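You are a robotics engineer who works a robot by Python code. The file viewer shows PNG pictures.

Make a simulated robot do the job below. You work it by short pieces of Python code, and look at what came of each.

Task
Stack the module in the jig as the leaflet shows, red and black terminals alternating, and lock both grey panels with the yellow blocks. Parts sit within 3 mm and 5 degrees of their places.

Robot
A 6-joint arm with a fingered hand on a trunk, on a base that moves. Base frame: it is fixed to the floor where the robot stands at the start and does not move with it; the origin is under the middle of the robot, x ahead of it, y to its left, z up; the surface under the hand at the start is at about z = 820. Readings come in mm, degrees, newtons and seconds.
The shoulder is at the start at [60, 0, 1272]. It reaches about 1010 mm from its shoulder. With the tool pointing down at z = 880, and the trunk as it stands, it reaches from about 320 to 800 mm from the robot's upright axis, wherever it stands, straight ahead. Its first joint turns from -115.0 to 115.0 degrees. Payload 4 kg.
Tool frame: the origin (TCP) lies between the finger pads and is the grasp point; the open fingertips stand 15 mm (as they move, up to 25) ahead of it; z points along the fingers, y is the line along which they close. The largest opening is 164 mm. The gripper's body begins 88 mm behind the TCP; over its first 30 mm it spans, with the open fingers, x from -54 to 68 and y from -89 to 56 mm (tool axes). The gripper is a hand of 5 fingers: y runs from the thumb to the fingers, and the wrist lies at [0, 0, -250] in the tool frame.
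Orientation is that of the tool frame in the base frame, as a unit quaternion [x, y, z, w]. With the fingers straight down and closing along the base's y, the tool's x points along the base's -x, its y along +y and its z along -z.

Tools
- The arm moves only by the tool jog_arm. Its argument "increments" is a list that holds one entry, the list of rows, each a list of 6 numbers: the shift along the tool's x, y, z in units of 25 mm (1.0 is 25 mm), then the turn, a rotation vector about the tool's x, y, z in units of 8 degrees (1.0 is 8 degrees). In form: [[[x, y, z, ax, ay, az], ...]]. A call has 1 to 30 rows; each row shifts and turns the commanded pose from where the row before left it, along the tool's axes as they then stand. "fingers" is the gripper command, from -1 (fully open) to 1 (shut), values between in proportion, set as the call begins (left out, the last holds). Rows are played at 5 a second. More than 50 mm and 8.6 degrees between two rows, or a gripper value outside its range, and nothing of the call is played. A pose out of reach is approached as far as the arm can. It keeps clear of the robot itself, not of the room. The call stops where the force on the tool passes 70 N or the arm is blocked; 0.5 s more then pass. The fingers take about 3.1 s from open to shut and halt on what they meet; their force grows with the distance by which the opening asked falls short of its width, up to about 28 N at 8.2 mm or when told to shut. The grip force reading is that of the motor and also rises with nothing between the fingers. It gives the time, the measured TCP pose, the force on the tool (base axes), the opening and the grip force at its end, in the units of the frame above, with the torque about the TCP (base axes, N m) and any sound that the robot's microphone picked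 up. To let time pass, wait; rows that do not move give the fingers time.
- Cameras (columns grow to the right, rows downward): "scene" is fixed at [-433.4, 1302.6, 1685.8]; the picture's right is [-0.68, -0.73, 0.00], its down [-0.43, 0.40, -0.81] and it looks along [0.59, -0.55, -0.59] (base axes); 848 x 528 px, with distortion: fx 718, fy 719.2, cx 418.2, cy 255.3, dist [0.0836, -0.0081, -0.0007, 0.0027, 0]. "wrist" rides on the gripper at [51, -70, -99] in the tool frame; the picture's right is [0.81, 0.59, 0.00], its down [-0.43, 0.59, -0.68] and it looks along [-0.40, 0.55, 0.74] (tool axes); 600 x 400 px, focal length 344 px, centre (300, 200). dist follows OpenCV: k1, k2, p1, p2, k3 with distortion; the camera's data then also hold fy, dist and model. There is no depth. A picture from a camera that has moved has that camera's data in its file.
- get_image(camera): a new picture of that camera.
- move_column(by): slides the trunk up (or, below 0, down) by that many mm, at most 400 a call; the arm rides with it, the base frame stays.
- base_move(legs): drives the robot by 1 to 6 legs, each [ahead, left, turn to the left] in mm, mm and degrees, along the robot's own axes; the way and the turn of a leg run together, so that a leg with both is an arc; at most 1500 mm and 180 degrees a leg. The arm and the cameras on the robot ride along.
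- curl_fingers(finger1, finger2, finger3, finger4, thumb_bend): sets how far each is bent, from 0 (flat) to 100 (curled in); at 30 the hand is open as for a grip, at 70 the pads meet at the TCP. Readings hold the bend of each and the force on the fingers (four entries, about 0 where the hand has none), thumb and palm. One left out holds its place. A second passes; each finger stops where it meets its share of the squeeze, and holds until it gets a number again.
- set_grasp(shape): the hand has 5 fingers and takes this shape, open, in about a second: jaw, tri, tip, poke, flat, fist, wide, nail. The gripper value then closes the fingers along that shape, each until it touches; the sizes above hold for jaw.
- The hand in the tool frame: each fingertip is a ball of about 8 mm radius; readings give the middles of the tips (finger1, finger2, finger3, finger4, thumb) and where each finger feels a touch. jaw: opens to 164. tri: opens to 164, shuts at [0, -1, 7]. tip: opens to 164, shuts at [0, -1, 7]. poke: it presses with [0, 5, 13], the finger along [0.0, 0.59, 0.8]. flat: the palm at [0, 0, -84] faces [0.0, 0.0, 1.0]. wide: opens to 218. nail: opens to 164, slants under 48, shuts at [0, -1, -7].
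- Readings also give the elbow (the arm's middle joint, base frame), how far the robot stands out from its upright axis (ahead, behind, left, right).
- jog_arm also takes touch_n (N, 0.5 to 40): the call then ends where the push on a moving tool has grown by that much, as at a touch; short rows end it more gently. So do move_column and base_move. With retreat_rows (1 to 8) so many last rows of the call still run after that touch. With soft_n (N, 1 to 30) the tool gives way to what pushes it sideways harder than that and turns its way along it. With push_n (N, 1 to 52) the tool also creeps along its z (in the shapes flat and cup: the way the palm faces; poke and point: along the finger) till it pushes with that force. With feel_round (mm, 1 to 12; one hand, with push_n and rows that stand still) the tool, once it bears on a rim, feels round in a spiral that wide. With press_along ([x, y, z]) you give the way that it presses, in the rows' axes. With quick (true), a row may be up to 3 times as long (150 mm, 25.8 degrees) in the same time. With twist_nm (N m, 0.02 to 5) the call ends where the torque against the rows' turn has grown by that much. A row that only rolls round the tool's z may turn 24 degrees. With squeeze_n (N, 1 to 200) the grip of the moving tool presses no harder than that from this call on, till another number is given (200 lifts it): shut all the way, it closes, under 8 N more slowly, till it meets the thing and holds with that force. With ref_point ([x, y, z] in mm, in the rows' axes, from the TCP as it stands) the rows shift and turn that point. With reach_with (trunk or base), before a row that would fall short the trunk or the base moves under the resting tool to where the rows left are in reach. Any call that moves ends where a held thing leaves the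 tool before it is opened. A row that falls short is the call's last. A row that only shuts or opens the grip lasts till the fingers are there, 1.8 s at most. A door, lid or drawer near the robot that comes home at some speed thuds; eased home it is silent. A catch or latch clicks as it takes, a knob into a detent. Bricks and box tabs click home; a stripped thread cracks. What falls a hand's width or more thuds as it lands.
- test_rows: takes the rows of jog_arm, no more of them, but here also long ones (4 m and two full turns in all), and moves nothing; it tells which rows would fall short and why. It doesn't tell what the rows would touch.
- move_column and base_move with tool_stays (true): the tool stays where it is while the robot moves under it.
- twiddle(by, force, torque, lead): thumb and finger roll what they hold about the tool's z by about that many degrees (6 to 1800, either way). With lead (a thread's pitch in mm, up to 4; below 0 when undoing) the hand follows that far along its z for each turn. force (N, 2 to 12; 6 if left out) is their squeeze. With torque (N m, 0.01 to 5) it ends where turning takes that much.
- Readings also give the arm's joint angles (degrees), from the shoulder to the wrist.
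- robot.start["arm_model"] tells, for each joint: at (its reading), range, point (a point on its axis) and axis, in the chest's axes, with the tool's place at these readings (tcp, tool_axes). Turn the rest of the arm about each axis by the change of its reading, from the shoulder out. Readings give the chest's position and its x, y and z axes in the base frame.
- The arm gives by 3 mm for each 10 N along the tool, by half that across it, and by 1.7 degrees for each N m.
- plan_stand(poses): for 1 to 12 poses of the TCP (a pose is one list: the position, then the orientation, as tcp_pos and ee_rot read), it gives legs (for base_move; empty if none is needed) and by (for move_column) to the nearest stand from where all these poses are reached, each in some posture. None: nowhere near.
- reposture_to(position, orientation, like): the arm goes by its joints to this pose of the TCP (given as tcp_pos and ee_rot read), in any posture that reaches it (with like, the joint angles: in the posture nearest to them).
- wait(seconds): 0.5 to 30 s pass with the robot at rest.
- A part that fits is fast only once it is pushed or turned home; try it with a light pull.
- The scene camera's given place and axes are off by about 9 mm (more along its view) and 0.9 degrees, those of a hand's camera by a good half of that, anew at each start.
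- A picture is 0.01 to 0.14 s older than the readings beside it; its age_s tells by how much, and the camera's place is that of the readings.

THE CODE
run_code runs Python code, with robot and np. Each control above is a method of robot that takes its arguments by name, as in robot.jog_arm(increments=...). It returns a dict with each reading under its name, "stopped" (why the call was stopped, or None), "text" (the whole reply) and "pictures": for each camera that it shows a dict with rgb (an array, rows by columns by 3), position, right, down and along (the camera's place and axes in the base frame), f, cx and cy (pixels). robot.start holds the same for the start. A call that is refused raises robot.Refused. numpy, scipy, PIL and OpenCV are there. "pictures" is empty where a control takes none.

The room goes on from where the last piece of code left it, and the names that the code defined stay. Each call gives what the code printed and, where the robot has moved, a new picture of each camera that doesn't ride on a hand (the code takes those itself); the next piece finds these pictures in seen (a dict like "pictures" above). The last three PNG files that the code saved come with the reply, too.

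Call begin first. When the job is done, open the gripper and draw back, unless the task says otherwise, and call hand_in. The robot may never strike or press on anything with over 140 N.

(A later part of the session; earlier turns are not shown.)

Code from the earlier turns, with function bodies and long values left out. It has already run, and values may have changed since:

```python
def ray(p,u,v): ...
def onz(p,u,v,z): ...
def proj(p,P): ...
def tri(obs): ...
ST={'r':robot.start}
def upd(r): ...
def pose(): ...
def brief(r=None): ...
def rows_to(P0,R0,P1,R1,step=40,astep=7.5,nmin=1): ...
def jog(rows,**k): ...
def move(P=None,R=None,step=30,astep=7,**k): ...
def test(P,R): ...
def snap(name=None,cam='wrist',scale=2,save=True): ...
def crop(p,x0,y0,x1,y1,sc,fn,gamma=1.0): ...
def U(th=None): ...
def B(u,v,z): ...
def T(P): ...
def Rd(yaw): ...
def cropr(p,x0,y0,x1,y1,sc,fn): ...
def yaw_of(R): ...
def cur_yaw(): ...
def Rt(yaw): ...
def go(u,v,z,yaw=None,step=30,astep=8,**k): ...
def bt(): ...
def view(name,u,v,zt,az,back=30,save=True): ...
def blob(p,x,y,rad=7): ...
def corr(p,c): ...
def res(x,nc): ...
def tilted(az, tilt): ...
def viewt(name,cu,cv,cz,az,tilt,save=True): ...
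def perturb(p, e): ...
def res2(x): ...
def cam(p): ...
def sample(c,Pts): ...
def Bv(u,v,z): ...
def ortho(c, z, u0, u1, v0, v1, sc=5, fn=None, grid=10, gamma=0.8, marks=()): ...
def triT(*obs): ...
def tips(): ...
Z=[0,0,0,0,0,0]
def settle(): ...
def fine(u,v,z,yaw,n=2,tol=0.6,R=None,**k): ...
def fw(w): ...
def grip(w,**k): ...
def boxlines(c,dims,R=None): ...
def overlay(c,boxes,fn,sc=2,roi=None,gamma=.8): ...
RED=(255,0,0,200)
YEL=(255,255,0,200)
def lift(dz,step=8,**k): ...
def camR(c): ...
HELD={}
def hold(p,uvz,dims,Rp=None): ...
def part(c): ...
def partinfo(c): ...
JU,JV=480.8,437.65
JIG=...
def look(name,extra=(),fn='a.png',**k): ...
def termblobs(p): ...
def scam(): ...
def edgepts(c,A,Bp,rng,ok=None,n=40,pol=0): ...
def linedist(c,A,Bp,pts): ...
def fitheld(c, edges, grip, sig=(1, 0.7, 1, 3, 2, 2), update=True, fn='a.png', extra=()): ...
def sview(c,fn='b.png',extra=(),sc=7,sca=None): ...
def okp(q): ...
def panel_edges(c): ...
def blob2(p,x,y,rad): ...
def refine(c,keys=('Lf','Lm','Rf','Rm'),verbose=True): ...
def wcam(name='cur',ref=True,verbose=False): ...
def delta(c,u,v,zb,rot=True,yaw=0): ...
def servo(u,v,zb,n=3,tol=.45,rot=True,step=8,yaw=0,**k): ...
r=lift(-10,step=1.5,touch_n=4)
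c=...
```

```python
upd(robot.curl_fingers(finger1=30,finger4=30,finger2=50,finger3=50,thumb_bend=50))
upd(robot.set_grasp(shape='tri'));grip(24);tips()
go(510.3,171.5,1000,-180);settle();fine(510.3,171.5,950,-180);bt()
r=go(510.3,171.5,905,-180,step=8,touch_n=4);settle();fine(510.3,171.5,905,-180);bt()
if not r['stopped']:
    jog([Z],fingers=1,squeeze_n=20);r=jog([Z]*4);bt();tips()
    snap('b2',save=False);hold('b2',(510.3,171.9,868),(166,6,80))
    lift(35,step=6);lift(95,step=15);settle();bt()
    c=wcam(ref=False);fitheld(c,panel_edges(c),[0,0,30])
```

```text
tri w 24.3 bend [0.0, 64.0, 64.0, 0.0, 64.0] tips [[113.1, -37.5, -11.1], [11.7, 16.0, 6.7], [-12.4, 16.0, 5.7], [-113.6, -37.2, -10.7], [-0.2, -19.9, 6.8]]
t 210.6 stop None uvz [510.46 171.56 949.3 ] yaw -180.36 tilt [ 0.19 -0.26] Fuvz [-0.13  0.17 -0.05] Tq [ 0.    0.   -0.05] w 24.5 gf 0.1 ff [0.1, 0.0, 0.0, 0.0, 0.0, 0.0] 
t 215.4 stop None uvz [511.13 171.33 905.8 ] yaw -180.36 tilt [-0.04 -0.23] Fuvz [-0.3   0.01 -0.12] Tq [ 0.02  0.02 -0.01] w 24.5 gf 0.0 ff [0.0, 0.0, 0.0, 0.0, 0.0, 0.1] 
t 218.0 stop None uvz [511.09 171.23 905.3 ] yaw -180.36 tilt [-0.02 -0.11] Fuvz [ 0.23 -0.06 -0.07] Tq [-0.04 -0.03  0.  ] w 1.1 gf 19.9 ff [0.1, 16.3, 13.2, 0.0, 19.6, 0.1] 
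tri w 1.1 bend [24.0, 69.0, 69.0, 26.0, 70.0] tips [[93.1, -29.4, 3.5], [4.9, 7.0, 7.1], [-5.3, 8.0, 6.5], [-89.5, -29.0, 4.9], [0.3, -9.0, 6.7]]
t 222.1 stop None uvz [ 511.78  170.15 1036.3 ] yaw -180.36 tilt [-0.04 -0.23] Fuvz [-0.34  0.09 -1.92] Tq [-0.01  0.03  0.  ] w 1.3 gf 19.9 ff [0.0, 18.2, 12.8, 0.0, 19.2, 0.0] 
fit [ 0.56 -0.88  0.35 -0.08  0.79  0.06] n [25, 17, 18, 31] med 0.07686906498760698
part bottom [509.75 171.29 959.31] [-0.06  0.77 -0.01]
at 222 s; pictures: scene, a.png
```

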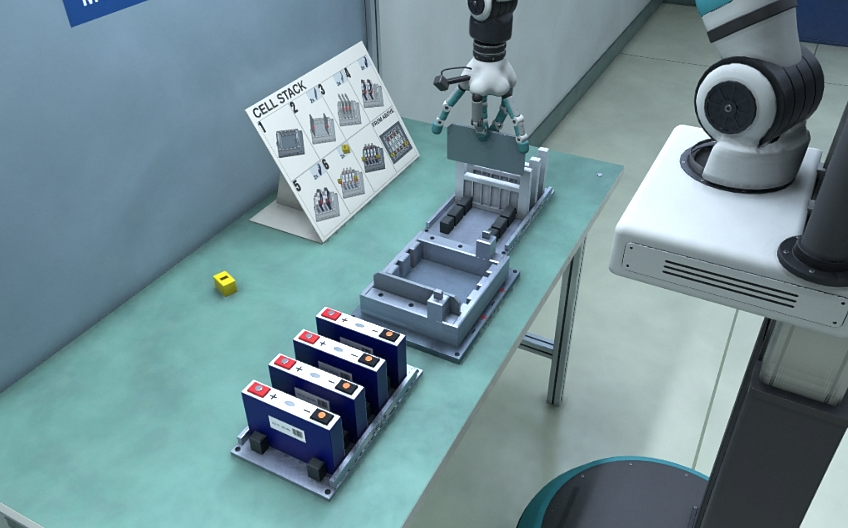

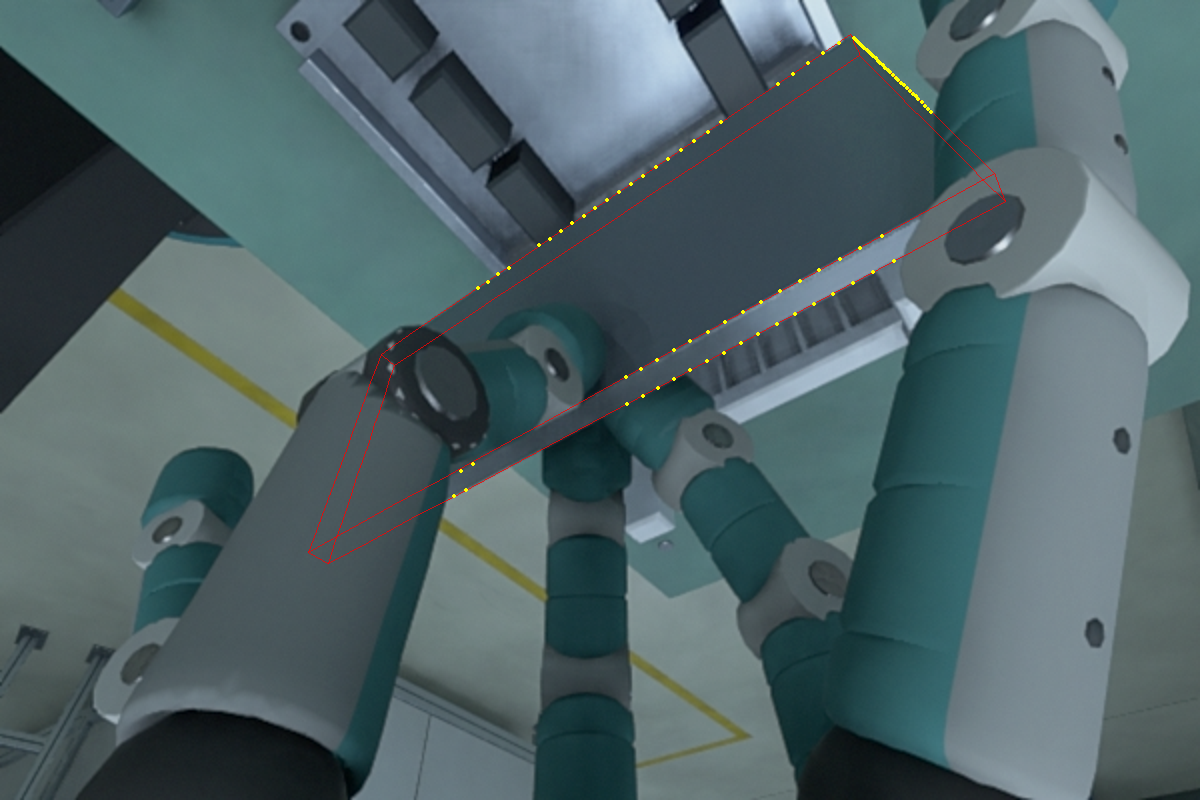

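```python
go(JU,362,1030,-180,step=20);settle()
servo(JU,362,925,n=1,touch_n=3)
c=servo(JU,361,893,n=1,touch_n=3);bt()
fitheld(c,panel_edges(c),[0,0,30])
c=servo(JU,358,884,touch_n=3);bt()
refine(cam('cur'));fitheld(c,panel_edges(c),[0,0,30]);sview(c)
```

```text
servo [477.4  363.55 953.54] [0.24 0.66 0.34]
 servo [482.46 363.22 924.72] [ 0.09 -0.01  0.34]
 servo [482.46 363.22 924.72] [ 0.09 -0.01  0.34]
 servo [477.64 360.36 892.34] [-0.01 -0.01 -0.17]
t 230.7 stop None uvz [479.27 359.55 969.9 ] yaw -180.47 tilt [ 0.68 -0.12] Fuvz [-0.26  0.31 -1.96] Tq [ 0.02 -0.03  0.01] w 0.8 gf 20.0 ff [0.1, 18.5, 12.9, 0.0, 20.8, 0.0] 
fit [ 0.85  0.19 -0.17 -1.    0.22  1.34] n [4, 6, 5, 26] med 0.10347787849751397
part bottom [478.23 359.33 892.19] [-1.01  0.21  1.17]
 servo [478.23 359.33 892.19] [-1.01  0.21  1.17]
 servo [482.5  357.71 884.64] [-0.11 -0.11  0.04]
 servo [480.48 358.07 883.45] [-0.09 -0.19  0.16]
t 233.8 stop None uvz [480.17 357.55 962.1 ] yaw -181.50 tilt [1.18 0.72] Fuvz [ 0.32  0.29 -2.23] Tq [ 0.01  0.03 -0.06] w 1.5 gf 20.1 ff [0.1, 20.0, 12.3, 0.0, 22.2, 0.1] 
fit [-0.46  0.57 -0.04 -0.38 -0.34  1.11] n [4, 19, 18, 30] med 0.11944789063569267
part bottom [480.44 358.17 883.41] [-0.48 -0.53  1.26]
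at 234 s; pictures: scene, a.png, b.png
```

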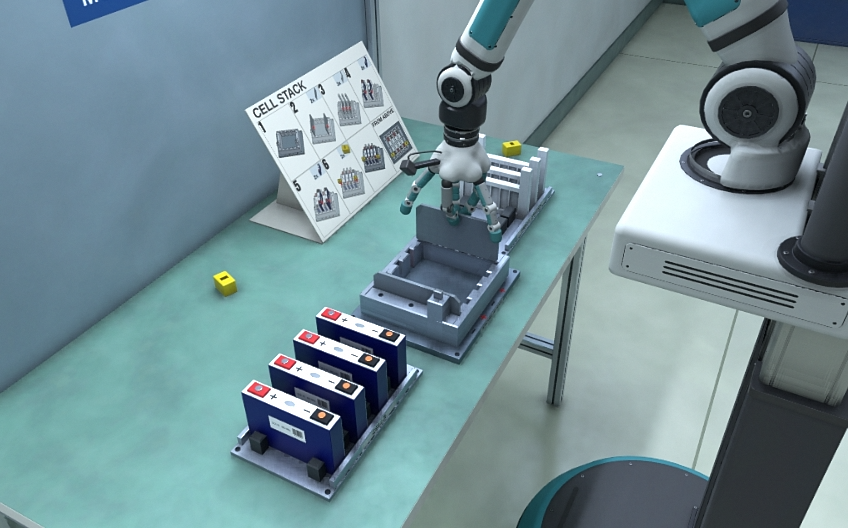

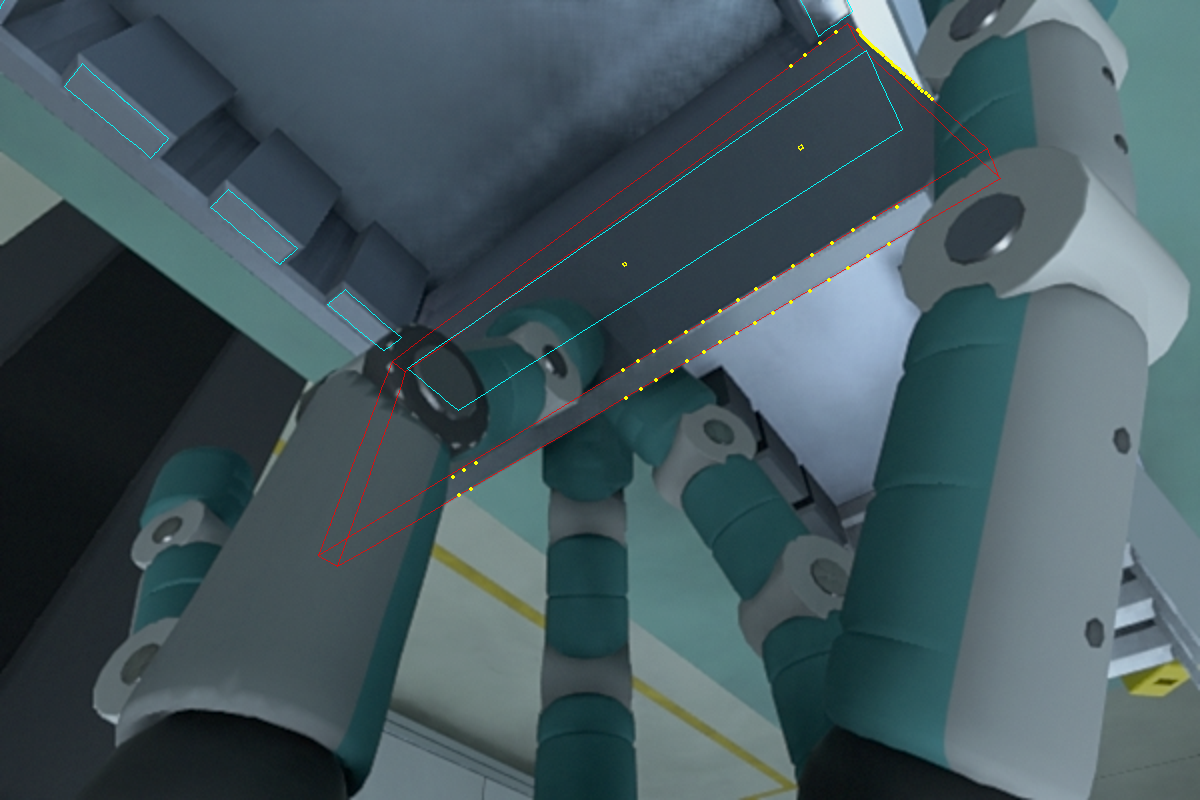

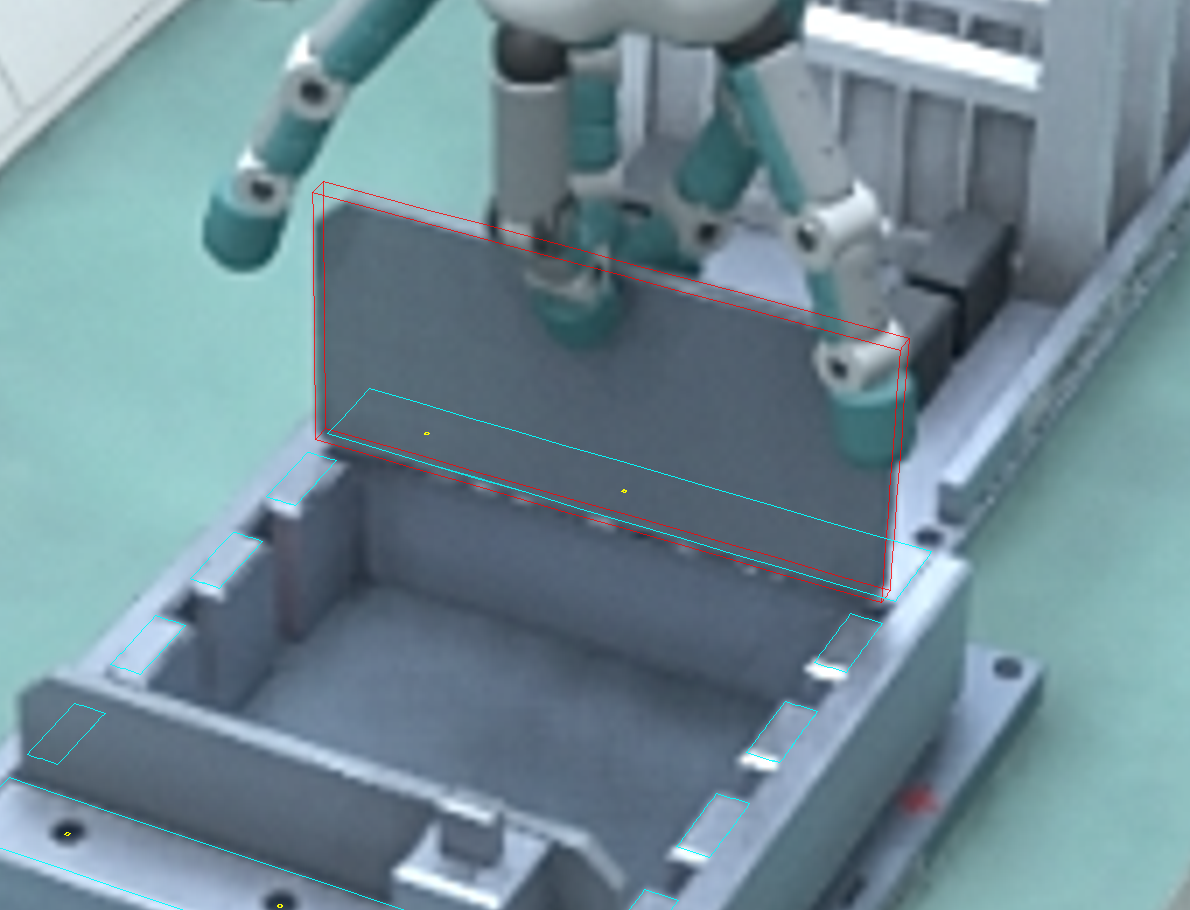

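```python
for i in range(3):
    upd(robot.wait(seconds=1.5));bt();tips()
    c=wcam();fitheld(c,panel_edges(c),[0,0,30])
overlay(c,JIG,'b.png',sc=4,roi=(150,0,480,260),gamma=.5)
```

```text
t 235.3 stop None uvz [480.17 357.55 962.1 ] yaw -181.50 tilt [1.18 0.72] Fuvz [-0.19  0.31 -2.02] Tq [0.04 0.03 0.01] w 1.8 gf 20.1 ff [0.0, 19.5, 12.2, 0.0, 21.8, 0.0] 
tri w 1.8 bend [27.0, 70.0, 70.0, 27.0, 69.0] tips [[89.4, -29.0, 5.0], [5.8, 6.3, 6.9], [-5.9, 7.0, 6.3], [-89.1, -28.7, 4.7], [0.3, -9.8, 7.4]]
fit [-0.01  0.19  0.03 -0.22 -0.03 -0.03] n [4, 19, 18, 31] med 0.11108650909339643
part bottom [480.47 358.1  883.44] [-0.7  -0.56  1.23]
t 236.8 stop None uvz [480.2  357.65 962.1 ] yaw -181.50 tilt [1.18 0.72] Fuvz [ 0.21  0.45 -1.77] Tq [-0.   -0.03  0.  ] w 1.2 gf 19.8 ff [0.0, 19.8, 12.1, 0.0, 22.3, 0.0] 
tri w 1.2 bend [27.0, 70.0, 70.0, 27.0, 70.0] tips [[89.4, -29.0, 5.0], [5.8, 6.3, 6.9], [-5.9, 7.0, 6.3], [-89.1, -28.7, 4.7], [0.3, -9.8, 7.4]]
fit [-0.05  0.12  0.05 -0.18  0.04 -0.13] n [4, 19, 18, 31] med 0.10853160330892367
part bottom [480.38 358.13 883.58] [-0.87 -0.52  1.09]
t 238.3 stop None uvz [480.2  357.65 962.1 ] yaw -181.50 tilt [1.18 0.72] Fuvz [ 0.09  0.42 -2.18] Tq [0.04 0.01 0.  ] w 1.2 gf 20.4 ff [0.0, 20.0, 11.9, 0.0, 22.3, 0.0] 
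tri w 1.2 bend [27.0, 70.0, 70.0, 27.0, 70.0] tips [[89.4, -29.0, 5.0], [5.8, 6.3, 6.9], [-5.9, 7.0, 6.3], [-89.1, -28.7, 4.7], [0.3, -9.8, 7.4]]
fit [0.03 0.09 0.1  0.1  0.04 0.13] n [4, 19, 18, 30] med 0.11147606308961115
part bottom [480.34 358.37 883.68] [-0.76 -0.47  1.22]
at 238 s; pictures: scene, a.png, b.png
```

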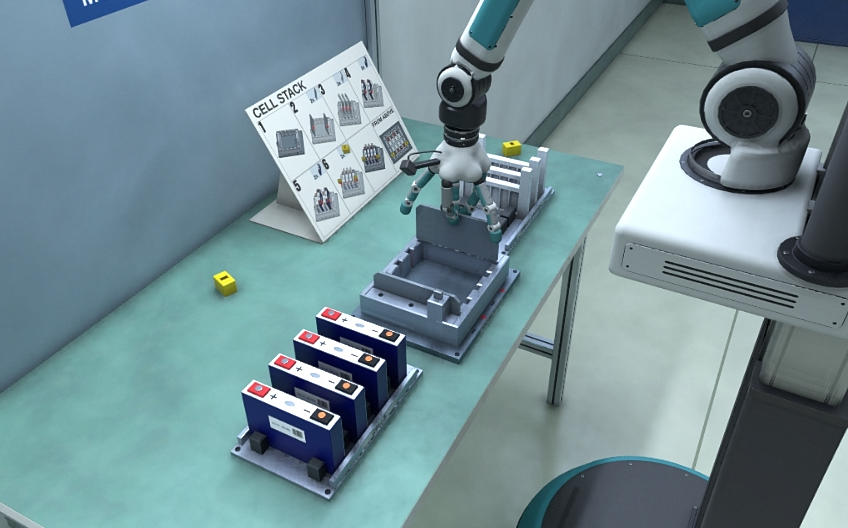

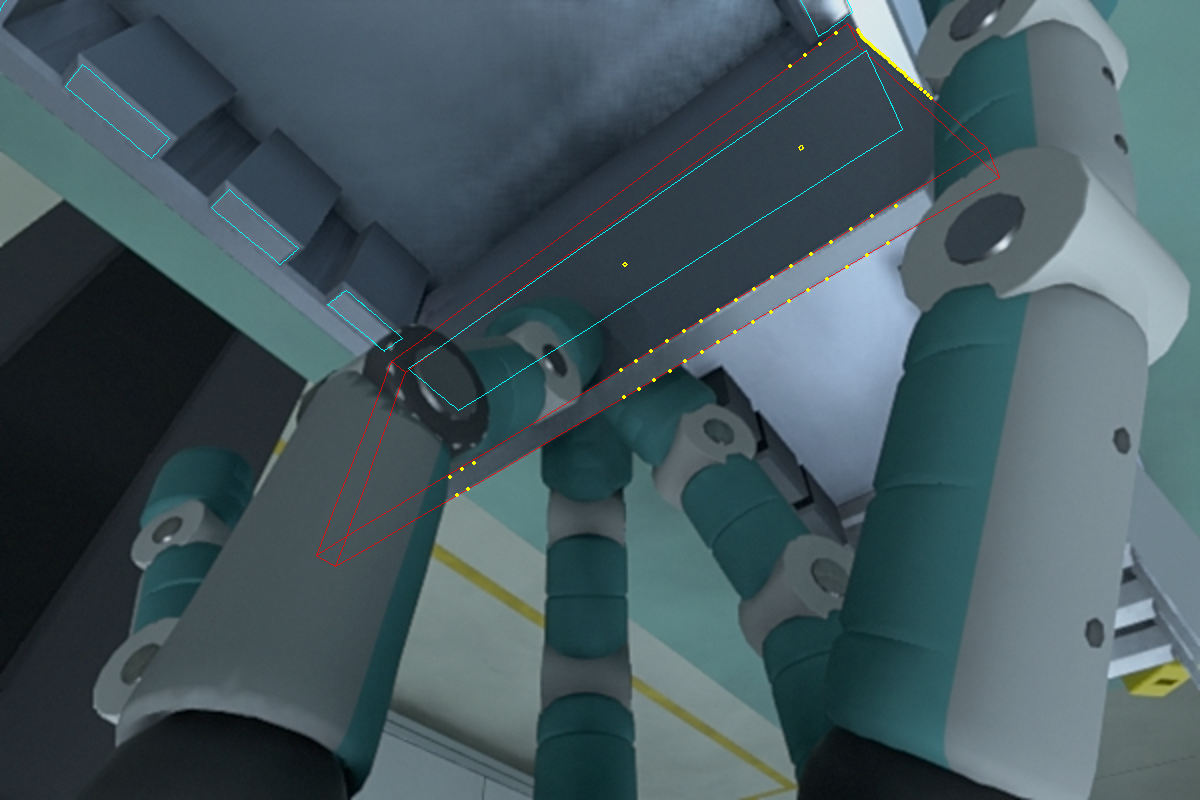

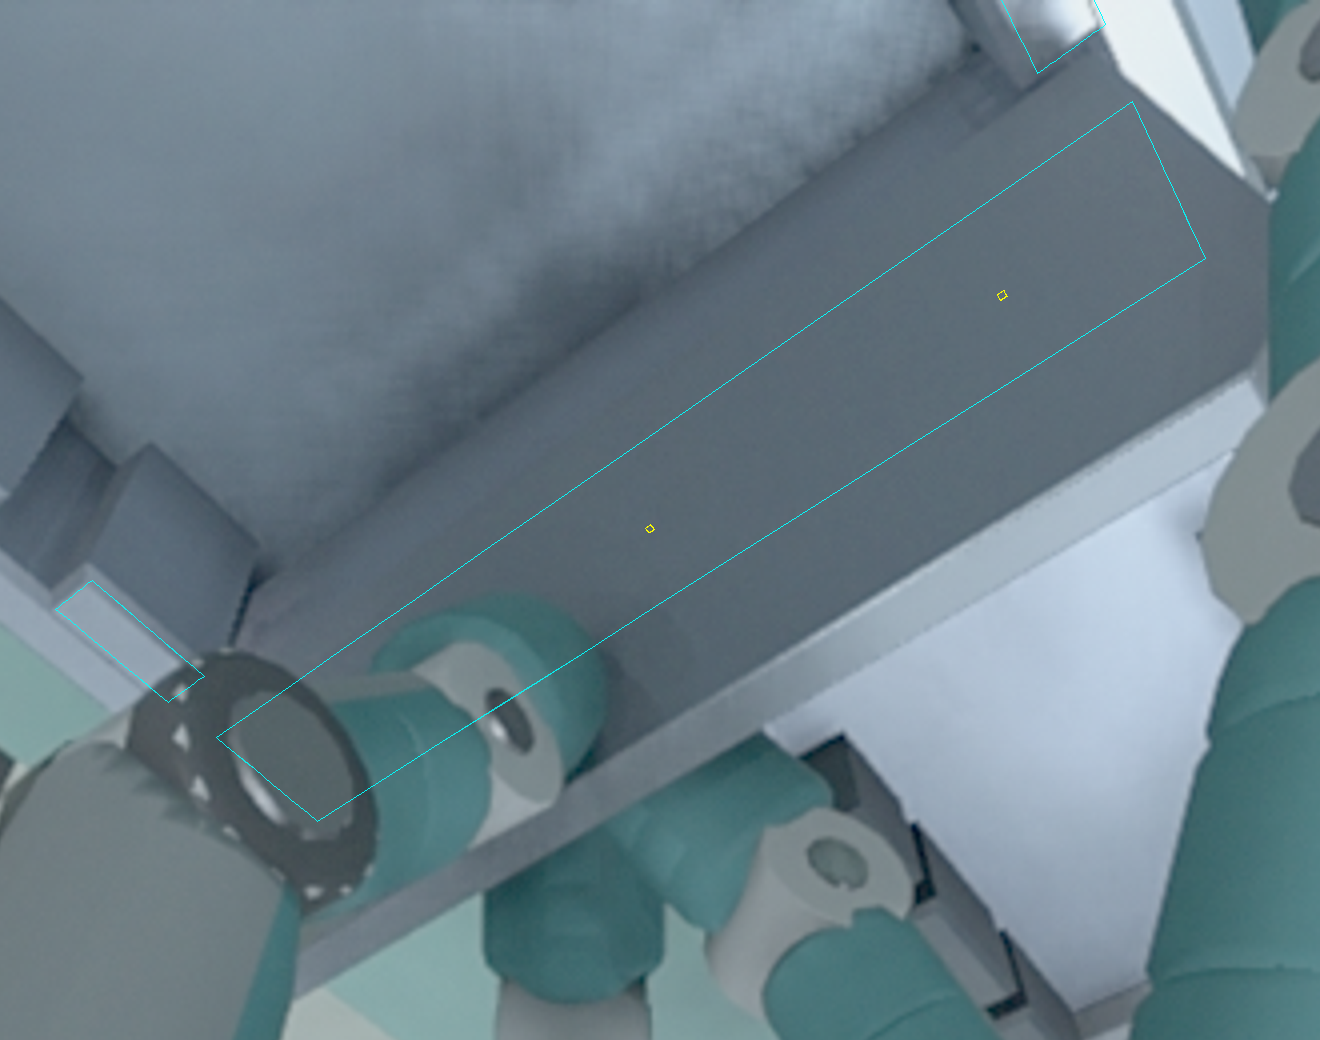

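```python
def panel_edges2(c,sca):
    return panel_edges(c)+[(sca,[83,3,-35],[83,3,28],2,None),(sca,[-83,-3,-35],[-83,-3,0],2,None),(sca,[30,3,40],[72,3,40],1.5,None),(sca,[-55,3,40],[-25,3,40],1.5,None)]
sca=scam();fitheld(c,panel_edges2(c,sca),[0,0,30])
jog(rows_to(*delta(c,JU,358.3,887),step=4,astep=1)+[Z],touch_n=3);settle();bt()
c=wcam();sca=scam();fitheld(c,panel_edges2(c,sca),[0,0,30])
lift(-4,step=2,touch_n=3);settle();bt()
c=wcam();sca=scam();fitheld(c,panel_edges2(c,sca),[0,0,30]);sview(c,sca=sca)
```

```text
fit [ 0.2   0.06 -0.18  0.24  0.18 -0.36] n [4, 19, 18, 30, 40, 40, 40, 16] med 0.10453113673094246
part bottom [480.32 358.71 883.49] [-0.52 -0.3   0.85]
t 239.7 stop None uvz [480.98 356.53 964.  ] yaw -182.55 tilt [0.82 1.24] Fuvz [-0.04  0.44 -1.87] Tq [ 0.03 -0.04 -0.03] w 1.1 gf 20.3 ff [0.2, 19.7, 11.8, 0.0, 22.1, 0.0] 
fit [ 0.12 -0.68 -0.94 -0.32 -0.58  0.88] n [4, 18, 19, 33, 40, 40, 40, 10] med 0.10586147168145545
part bottom [481.83 356.78 885.55] [-0.42 -0.47  0.74]
t 240.9 stop None uvz [481.51 356.24 960.8 ] yaw -182.55 tilt [0.8  1.13] Fuvz [-0.32 -0.08 -2.68] Tq [ 0.01 -0.03 -0.04] w 1.0 gf 19.4 ff [0.0, 19.7, 12.0, 0.0, 22.2, 0.0] 
fit [-0.26  1.13  1.67 -0.39  0.16  0.01] n [4, 18, 18, 32, 40, 40, 40, 8] med 0.13225455150682178
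part bottom [481.17 357.93 882.89] [-0.79 -0.31  0.66]
at 241 s; pictures: scene, a.png, b.png
```

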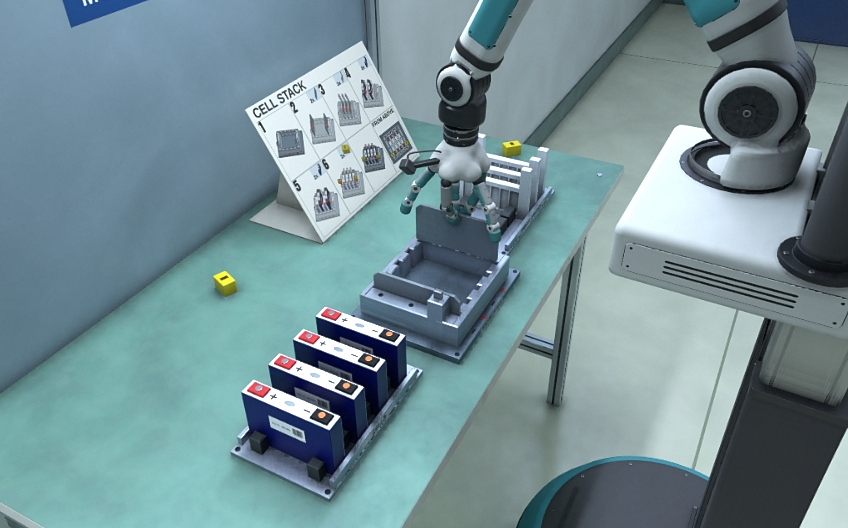

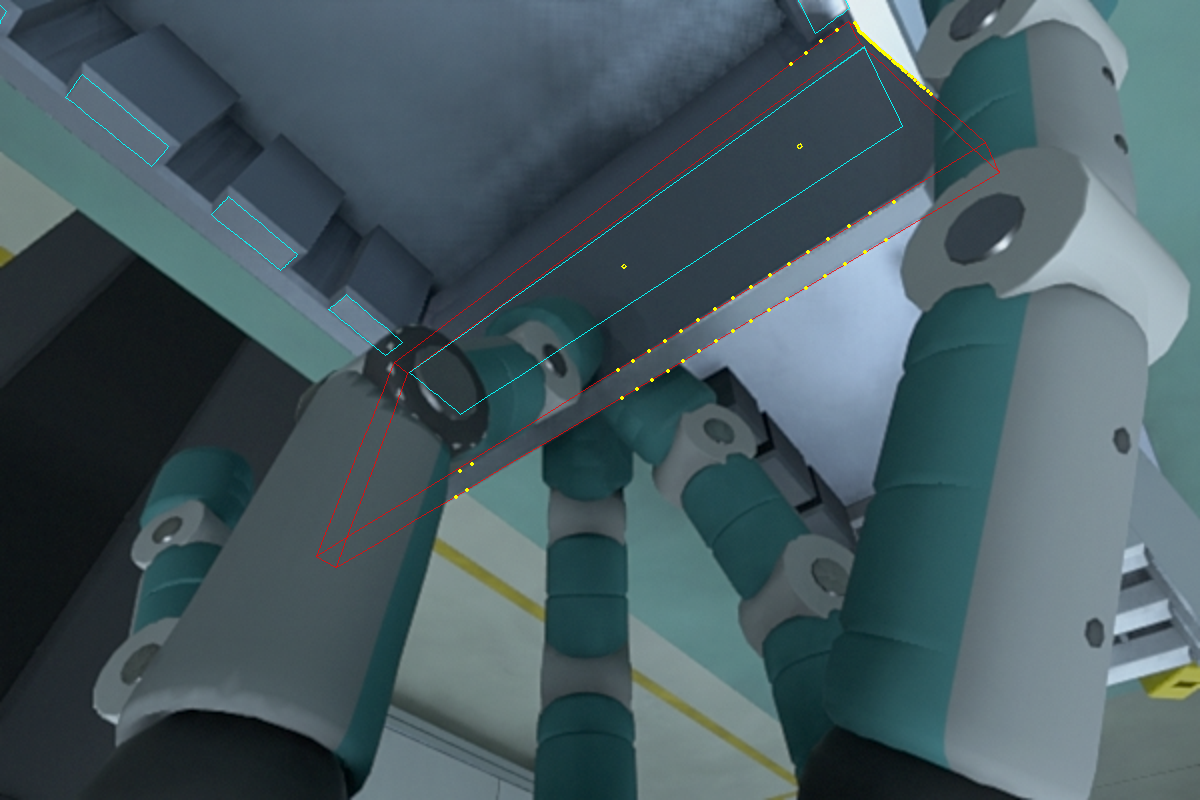

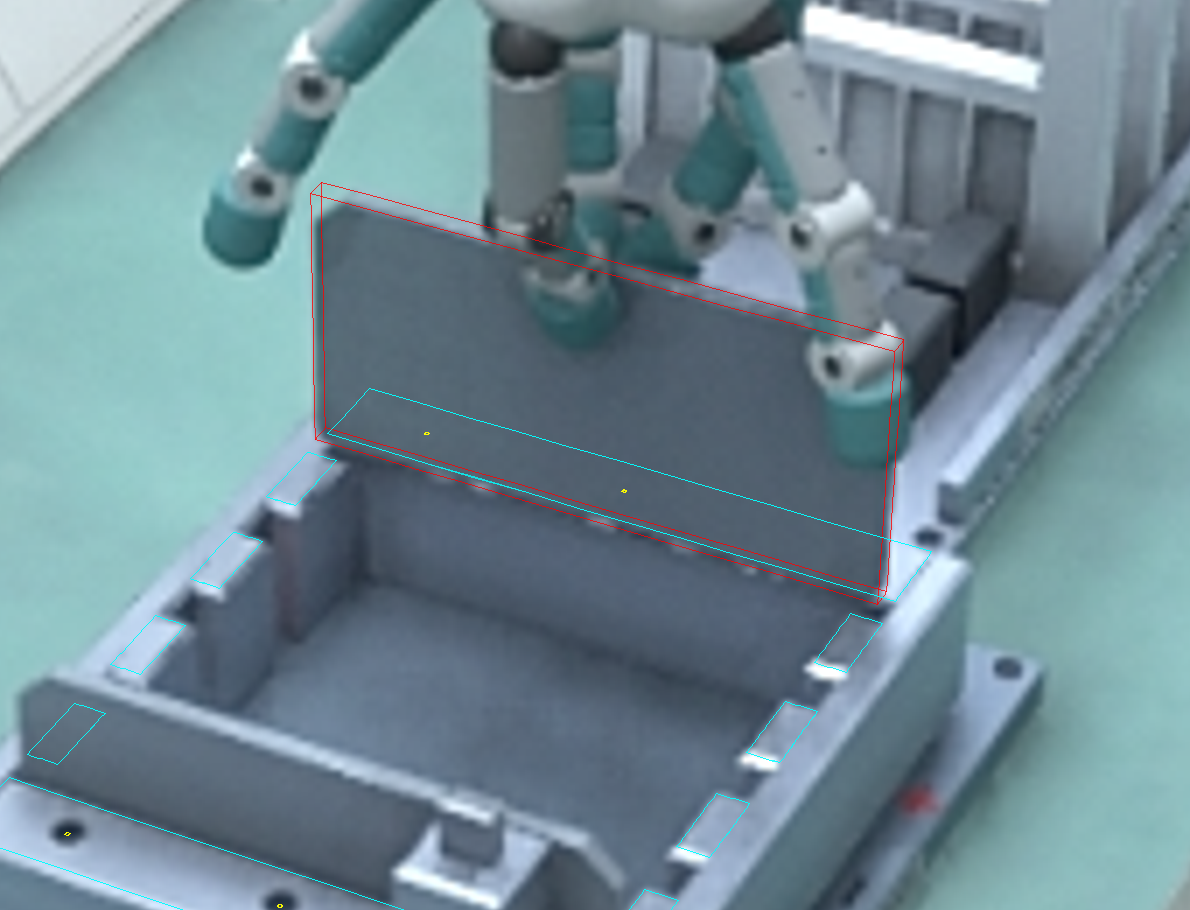

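```python
r=lift(-14,step=2,touch_n=4);bt();settle();c=wcam();print(partinfo(c))
if not r['stopped'] and partinfo(c)[0][2]<873:
    zb=partinfo(c)[0][2]
    r=lift(-(zb-839),step=4,touch_n=5);bt();settle();bt()
    if not r['stopped']:
        r=lift(-10,step=1.5,touch_n=4);bt();settle();bt()
c=wcam();print(partinfo(c));sview(c)
```

```text
t 242.6 stop None uvz [482.81 356.01 946.3 ] yaw -182.55 tilt [0.82 1.24] Fuvz [-1.3 -0.4 -1.7] Tq [-0.03  0.02  0.  ] w 1.2 gf 19.5 ff [0.1, 19.9, 12.1, 0.1, 22.4, 0.1] 
(array([482.07, 357.26, 868.33]), array([-0.82, -0.31,  0.57]))
t 245.1 stop None uvz [481.89 355.8  916.9 ] yaw -182.42 tilt [0.82 1.25] Fuvz [-0.36 -0.72 -2.1 ] Tq [-0.   -0.01 -0.02] w 1.2 gf 20.1 ff [0.1, 19.6, 11.8, 0.0, 22.5, 0.0] 
t 245.6 stop None uvz [481.86 355.7  916.9 ] yaw -182.42 tilt [0.82 1.25] Fuvz [-0.16  0.01 -2.33] Tq [-0.    0.02 -0.03] w 1.2 gf 20.2 ff [0.1, 19.6, 11.8, 0.0, 22.5, 0.0] 
t 247.3 stop stopped in row 6: the force on the tool changed by as much as was asked; the commanded pose now lies on the row's line, as far along as the tool got uvz [481.49 356.46 912.1 ] yaw -182.42 tilt [0.82 1.25] Fuvz [-0.77 -1.32  0.6 ] Tq [ 0.02 -0.02 -0.04] w 1.2 gf 20.1 ff [0.0, 20.5, 11.8, 0.0, 23.2, 0.0] 
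t 247.9 stop None uvz [481.49 356.46 912.1 ] yaw -182.42 tilt [0.82 1.25] Fuvz [-0.72 -0.01 -0.26] Tq [-0.   -0.01 -0.04] w 1.2 gf 20.3 ff [0.0, 20.3, 11.8, 0.0, 23.2, 0.0] 
(array([481.07, 359.15, 834.16]), array([-0.81, -0.36,  0.63]))
at 248 s; pictures: scene, b.png
```

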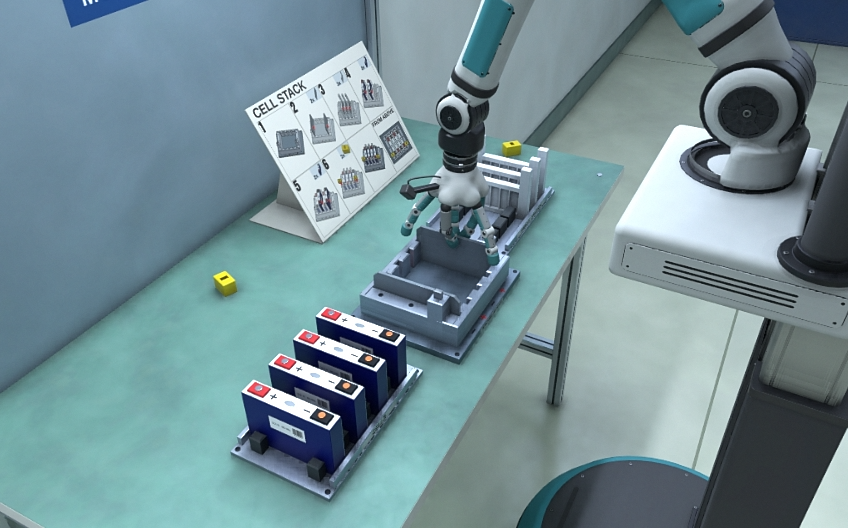

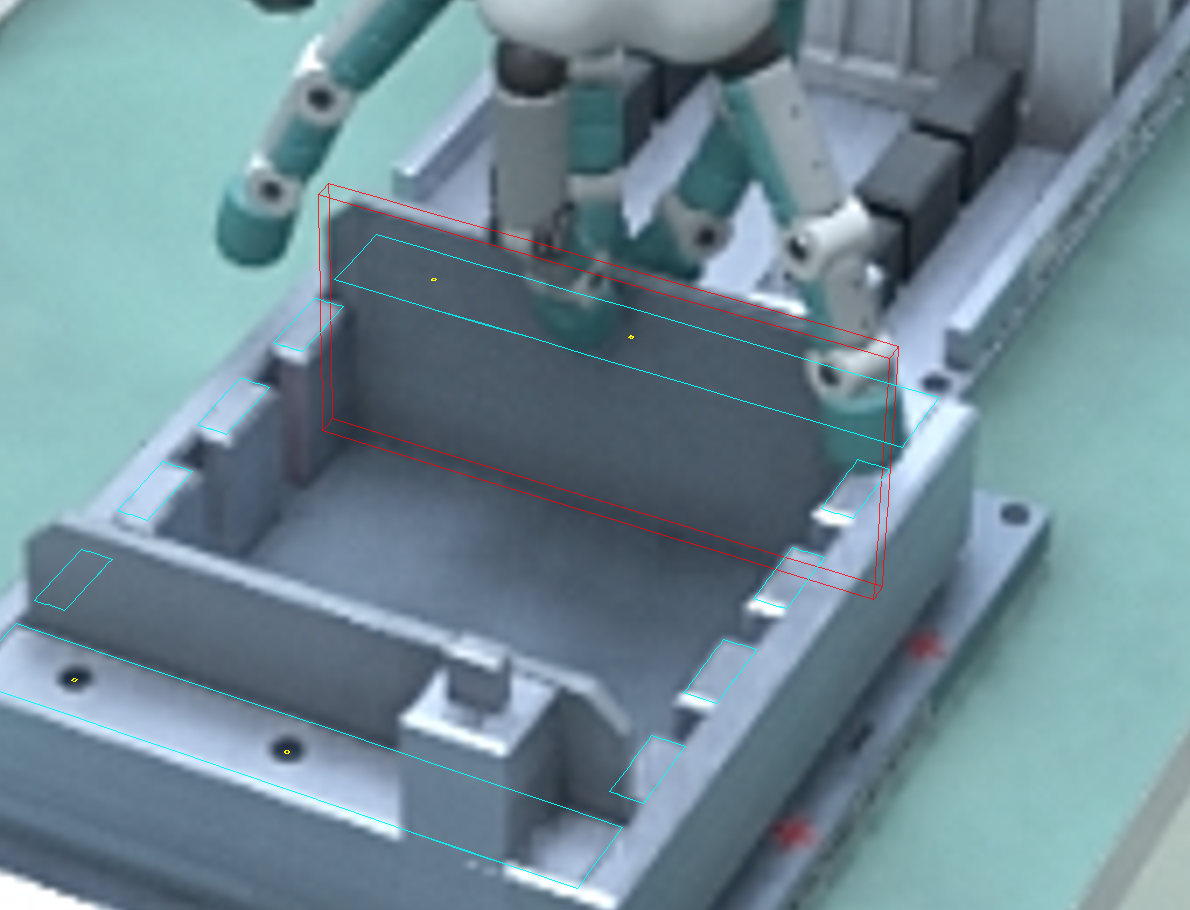

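```python
grip(22);bt()
lift(20,step=5,touch_n=4);lift(100,step=20);settle();bt()
PAN=[(B(JU,517.6,874.3),(166,6,80),YEL),(B(JU,357.7,874.3),(166,6,80),YEL)]
c=wcam();overlay(c,PAN+JIG,'b.png')
grip(30)
go(510.4,121,1030,-180);settle();fine(510.4,121,975,-180);bt();tips()
def spbox(u,v,zb,col=RED): return [(B(u,v,zb+38),(126,14,76),col),(B(u+73,v,zb+59),(20,14,118),col),(B(u-73,v,zb+59),(20,14,118),col)]
c=wcam(ref=False);overlay(c,spbox(510.4,122.2,828.2),'a.png')
```

```text
t 250.3 stop None uvz [482.54 354.3  911.5 ] yaw -182.42 tilt [0.82 1.25] Fuvz [ 0.15 -0.37  0.09] Tq [0.01 0.02 0.02] w 21.7 gf 0.1 ff [0.1, 0.1, 0.1, 0.0, 0.0, 0.1] 
t 253.5 stop None uvz [ 483.6   355.53 1031.6 ] yaw -182.56 tilt [0.52 1.53] Fuvz [-0.27  0.17 -0.14] Tq [ 0.01 -0.   -0.03] w 21.7 gf 0.1 ff [0.1, 0.0, 0.1, 0.0, 0.0, 0.0] 
t 261.2 stop None uvz [509.68 120.43 975.4 ] yaw -179.77 tilt [-0.26 -0.19] Fuvz [-0.45 -0.24  0.12] Tq [ 0.06 -0.    0.  ] w 29.5 gf 0.1 ff [0.0, 0.0, 0.0, 0.0, 0.0, 0.0] 
tri w 29.5 bend [0.0, 63.0, 63.0, 0.0, 63.0] tips [[112.6, -37.3, -11.7], [12.8, 18.5, 7.4], [-14.7, 19.3, 6.2], [-112.1, -36.9, -11.5], [-0.3, -23.9, 7.3]]
at 261 s; pictures: scene, b.png, a.png
```

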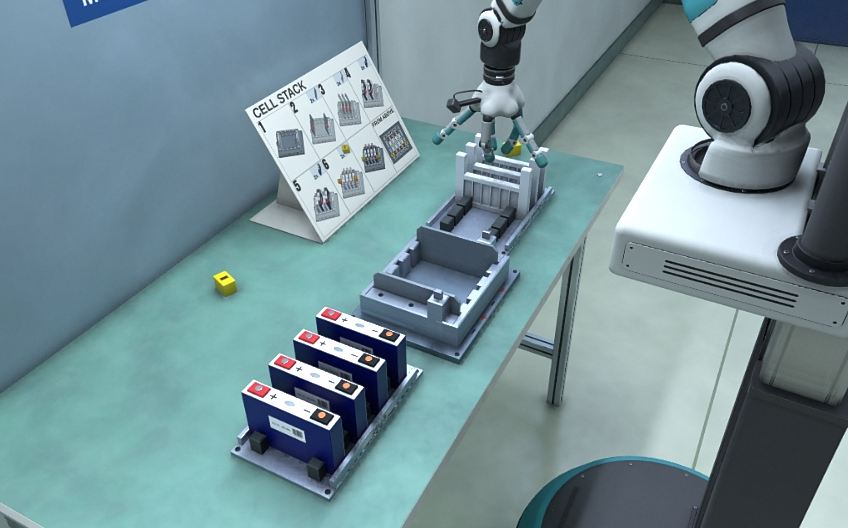

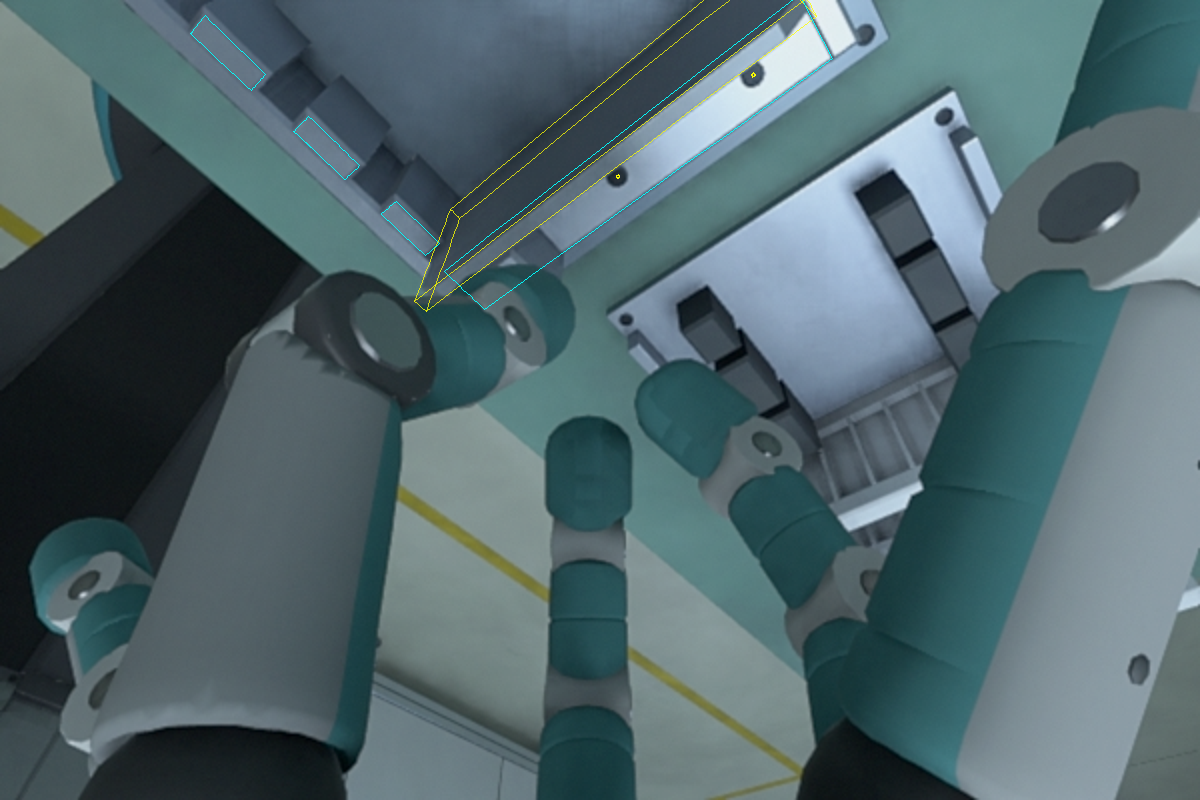

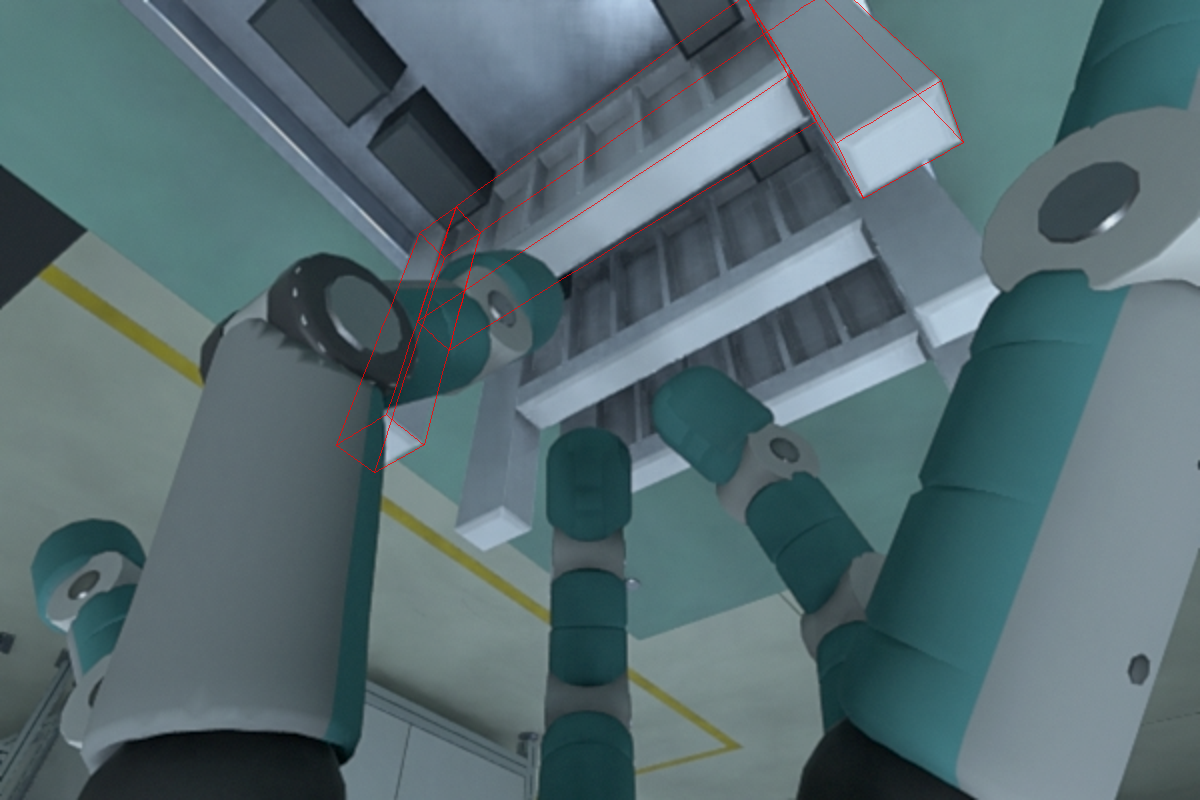

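```python
def overlay_held(c):
    P,R=part(c)
    if HELD['dims'][1]==14:
        return [(P+R.apply([0,0,-21]),(126,14,76),RED,R),(P+R.apply([73,0,0]),(20,14,118),RED,R),(P+R.apply([-73,0,0]),(20,14,118),RED,R)]
    return [(P,HELD['dims'],RED,R)]
def pick_spacer(v,name):
    r=go(510.4,v-1,925,-180,step=8,touch_n=4);settle()
    if r['stopped']: bt();return False
    fine(510.4,v-1,920,-180,n=1)
    r=go(510.4,v-1,905.5,-180,step=4,touch_n=4);settle();bt()
    if r['stopped']: return False
    jog([Z],fingers=1,squeeze_n=14);r=jog([Z]*4);bt();tips()
    snap(name,save=False);hold(name,(510.4,v,828.2+59),(166,14,118))
    return True
if pick_spacer(122.2,'s1'):
    lift(35,step=6);bt();lift(90,step=15);settle();bt();tips()
c=wcam(ref=False);overlay(c,overlay_held(c),'a.png')
```

```text
t 267.0 stop None uvz [509.54 120.05 904.1 ] yaw -180.24 tilt [0. 0.] Fuvz [-0.08  0.2  -0.1 ] Tq [-0.02  0.02 -0.02] w 29.5 gf 0.1 ff [0.0, 0.1, 0.0, 0.0, 0.0, 0.0] 
t 269.6 stop None uvz [509.64 120.02 904.1 ] yaw -180.24 tilt [0. 0.] Fuvz [-0.07  0.18  0.03] Tq [ 0.01 -0.03  0.  ] w 10.0 gf 14.0 ff [0.1, 9.2, 6.7, 0.0, 14.5, 0.0] 
tri w 10.0 bend [24.0, 67.0, 68.0, 25.0, 67.0] tips [[92.3, -30.0, 3.6], [7.0, 11.3, 7.4], [-8.1, 11.3, 6.4], [-91.8, -28.6, 4.7], [-0.3, -12.9, 7.0]]
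t 271.3 stop None uvz [509.5  122.07 938.9 ] yaw -180.24 tilt [0. 0.] Fuvz [ 0.57  0.12 -1.6 ] Tq [ 0.01 -0.03  0.02] w 9.9 gf 14.0 ff [0.0, 10.1, 7.0, 0.0, 15.9, 0.1] 
t 273.5 stop None uvz [ 509.46  121.35 1028.8 ] yaw -180.24 tilt [0. 0.] Fuvz [ 0.11  0.05 -0.92] Tq [ 0.01 -0.03 -0.02] w 9.9 gf 14.2 ff [0.0, 10.6, 6.9, 0.0, 16.9, 0.0] 
tri w 9.9 bend [28.0, 68.0, 68.0, 25.0, 68.0] tips [[87.9, -28.6, 5.1], [6.7, 9.9, 6.8], [-8.1, 10.8, 6.9], [-90.9, -29.1, 5.3], [0.9, -14.4, 6.8]]
at 273 s; pictures: scene, a.png
```

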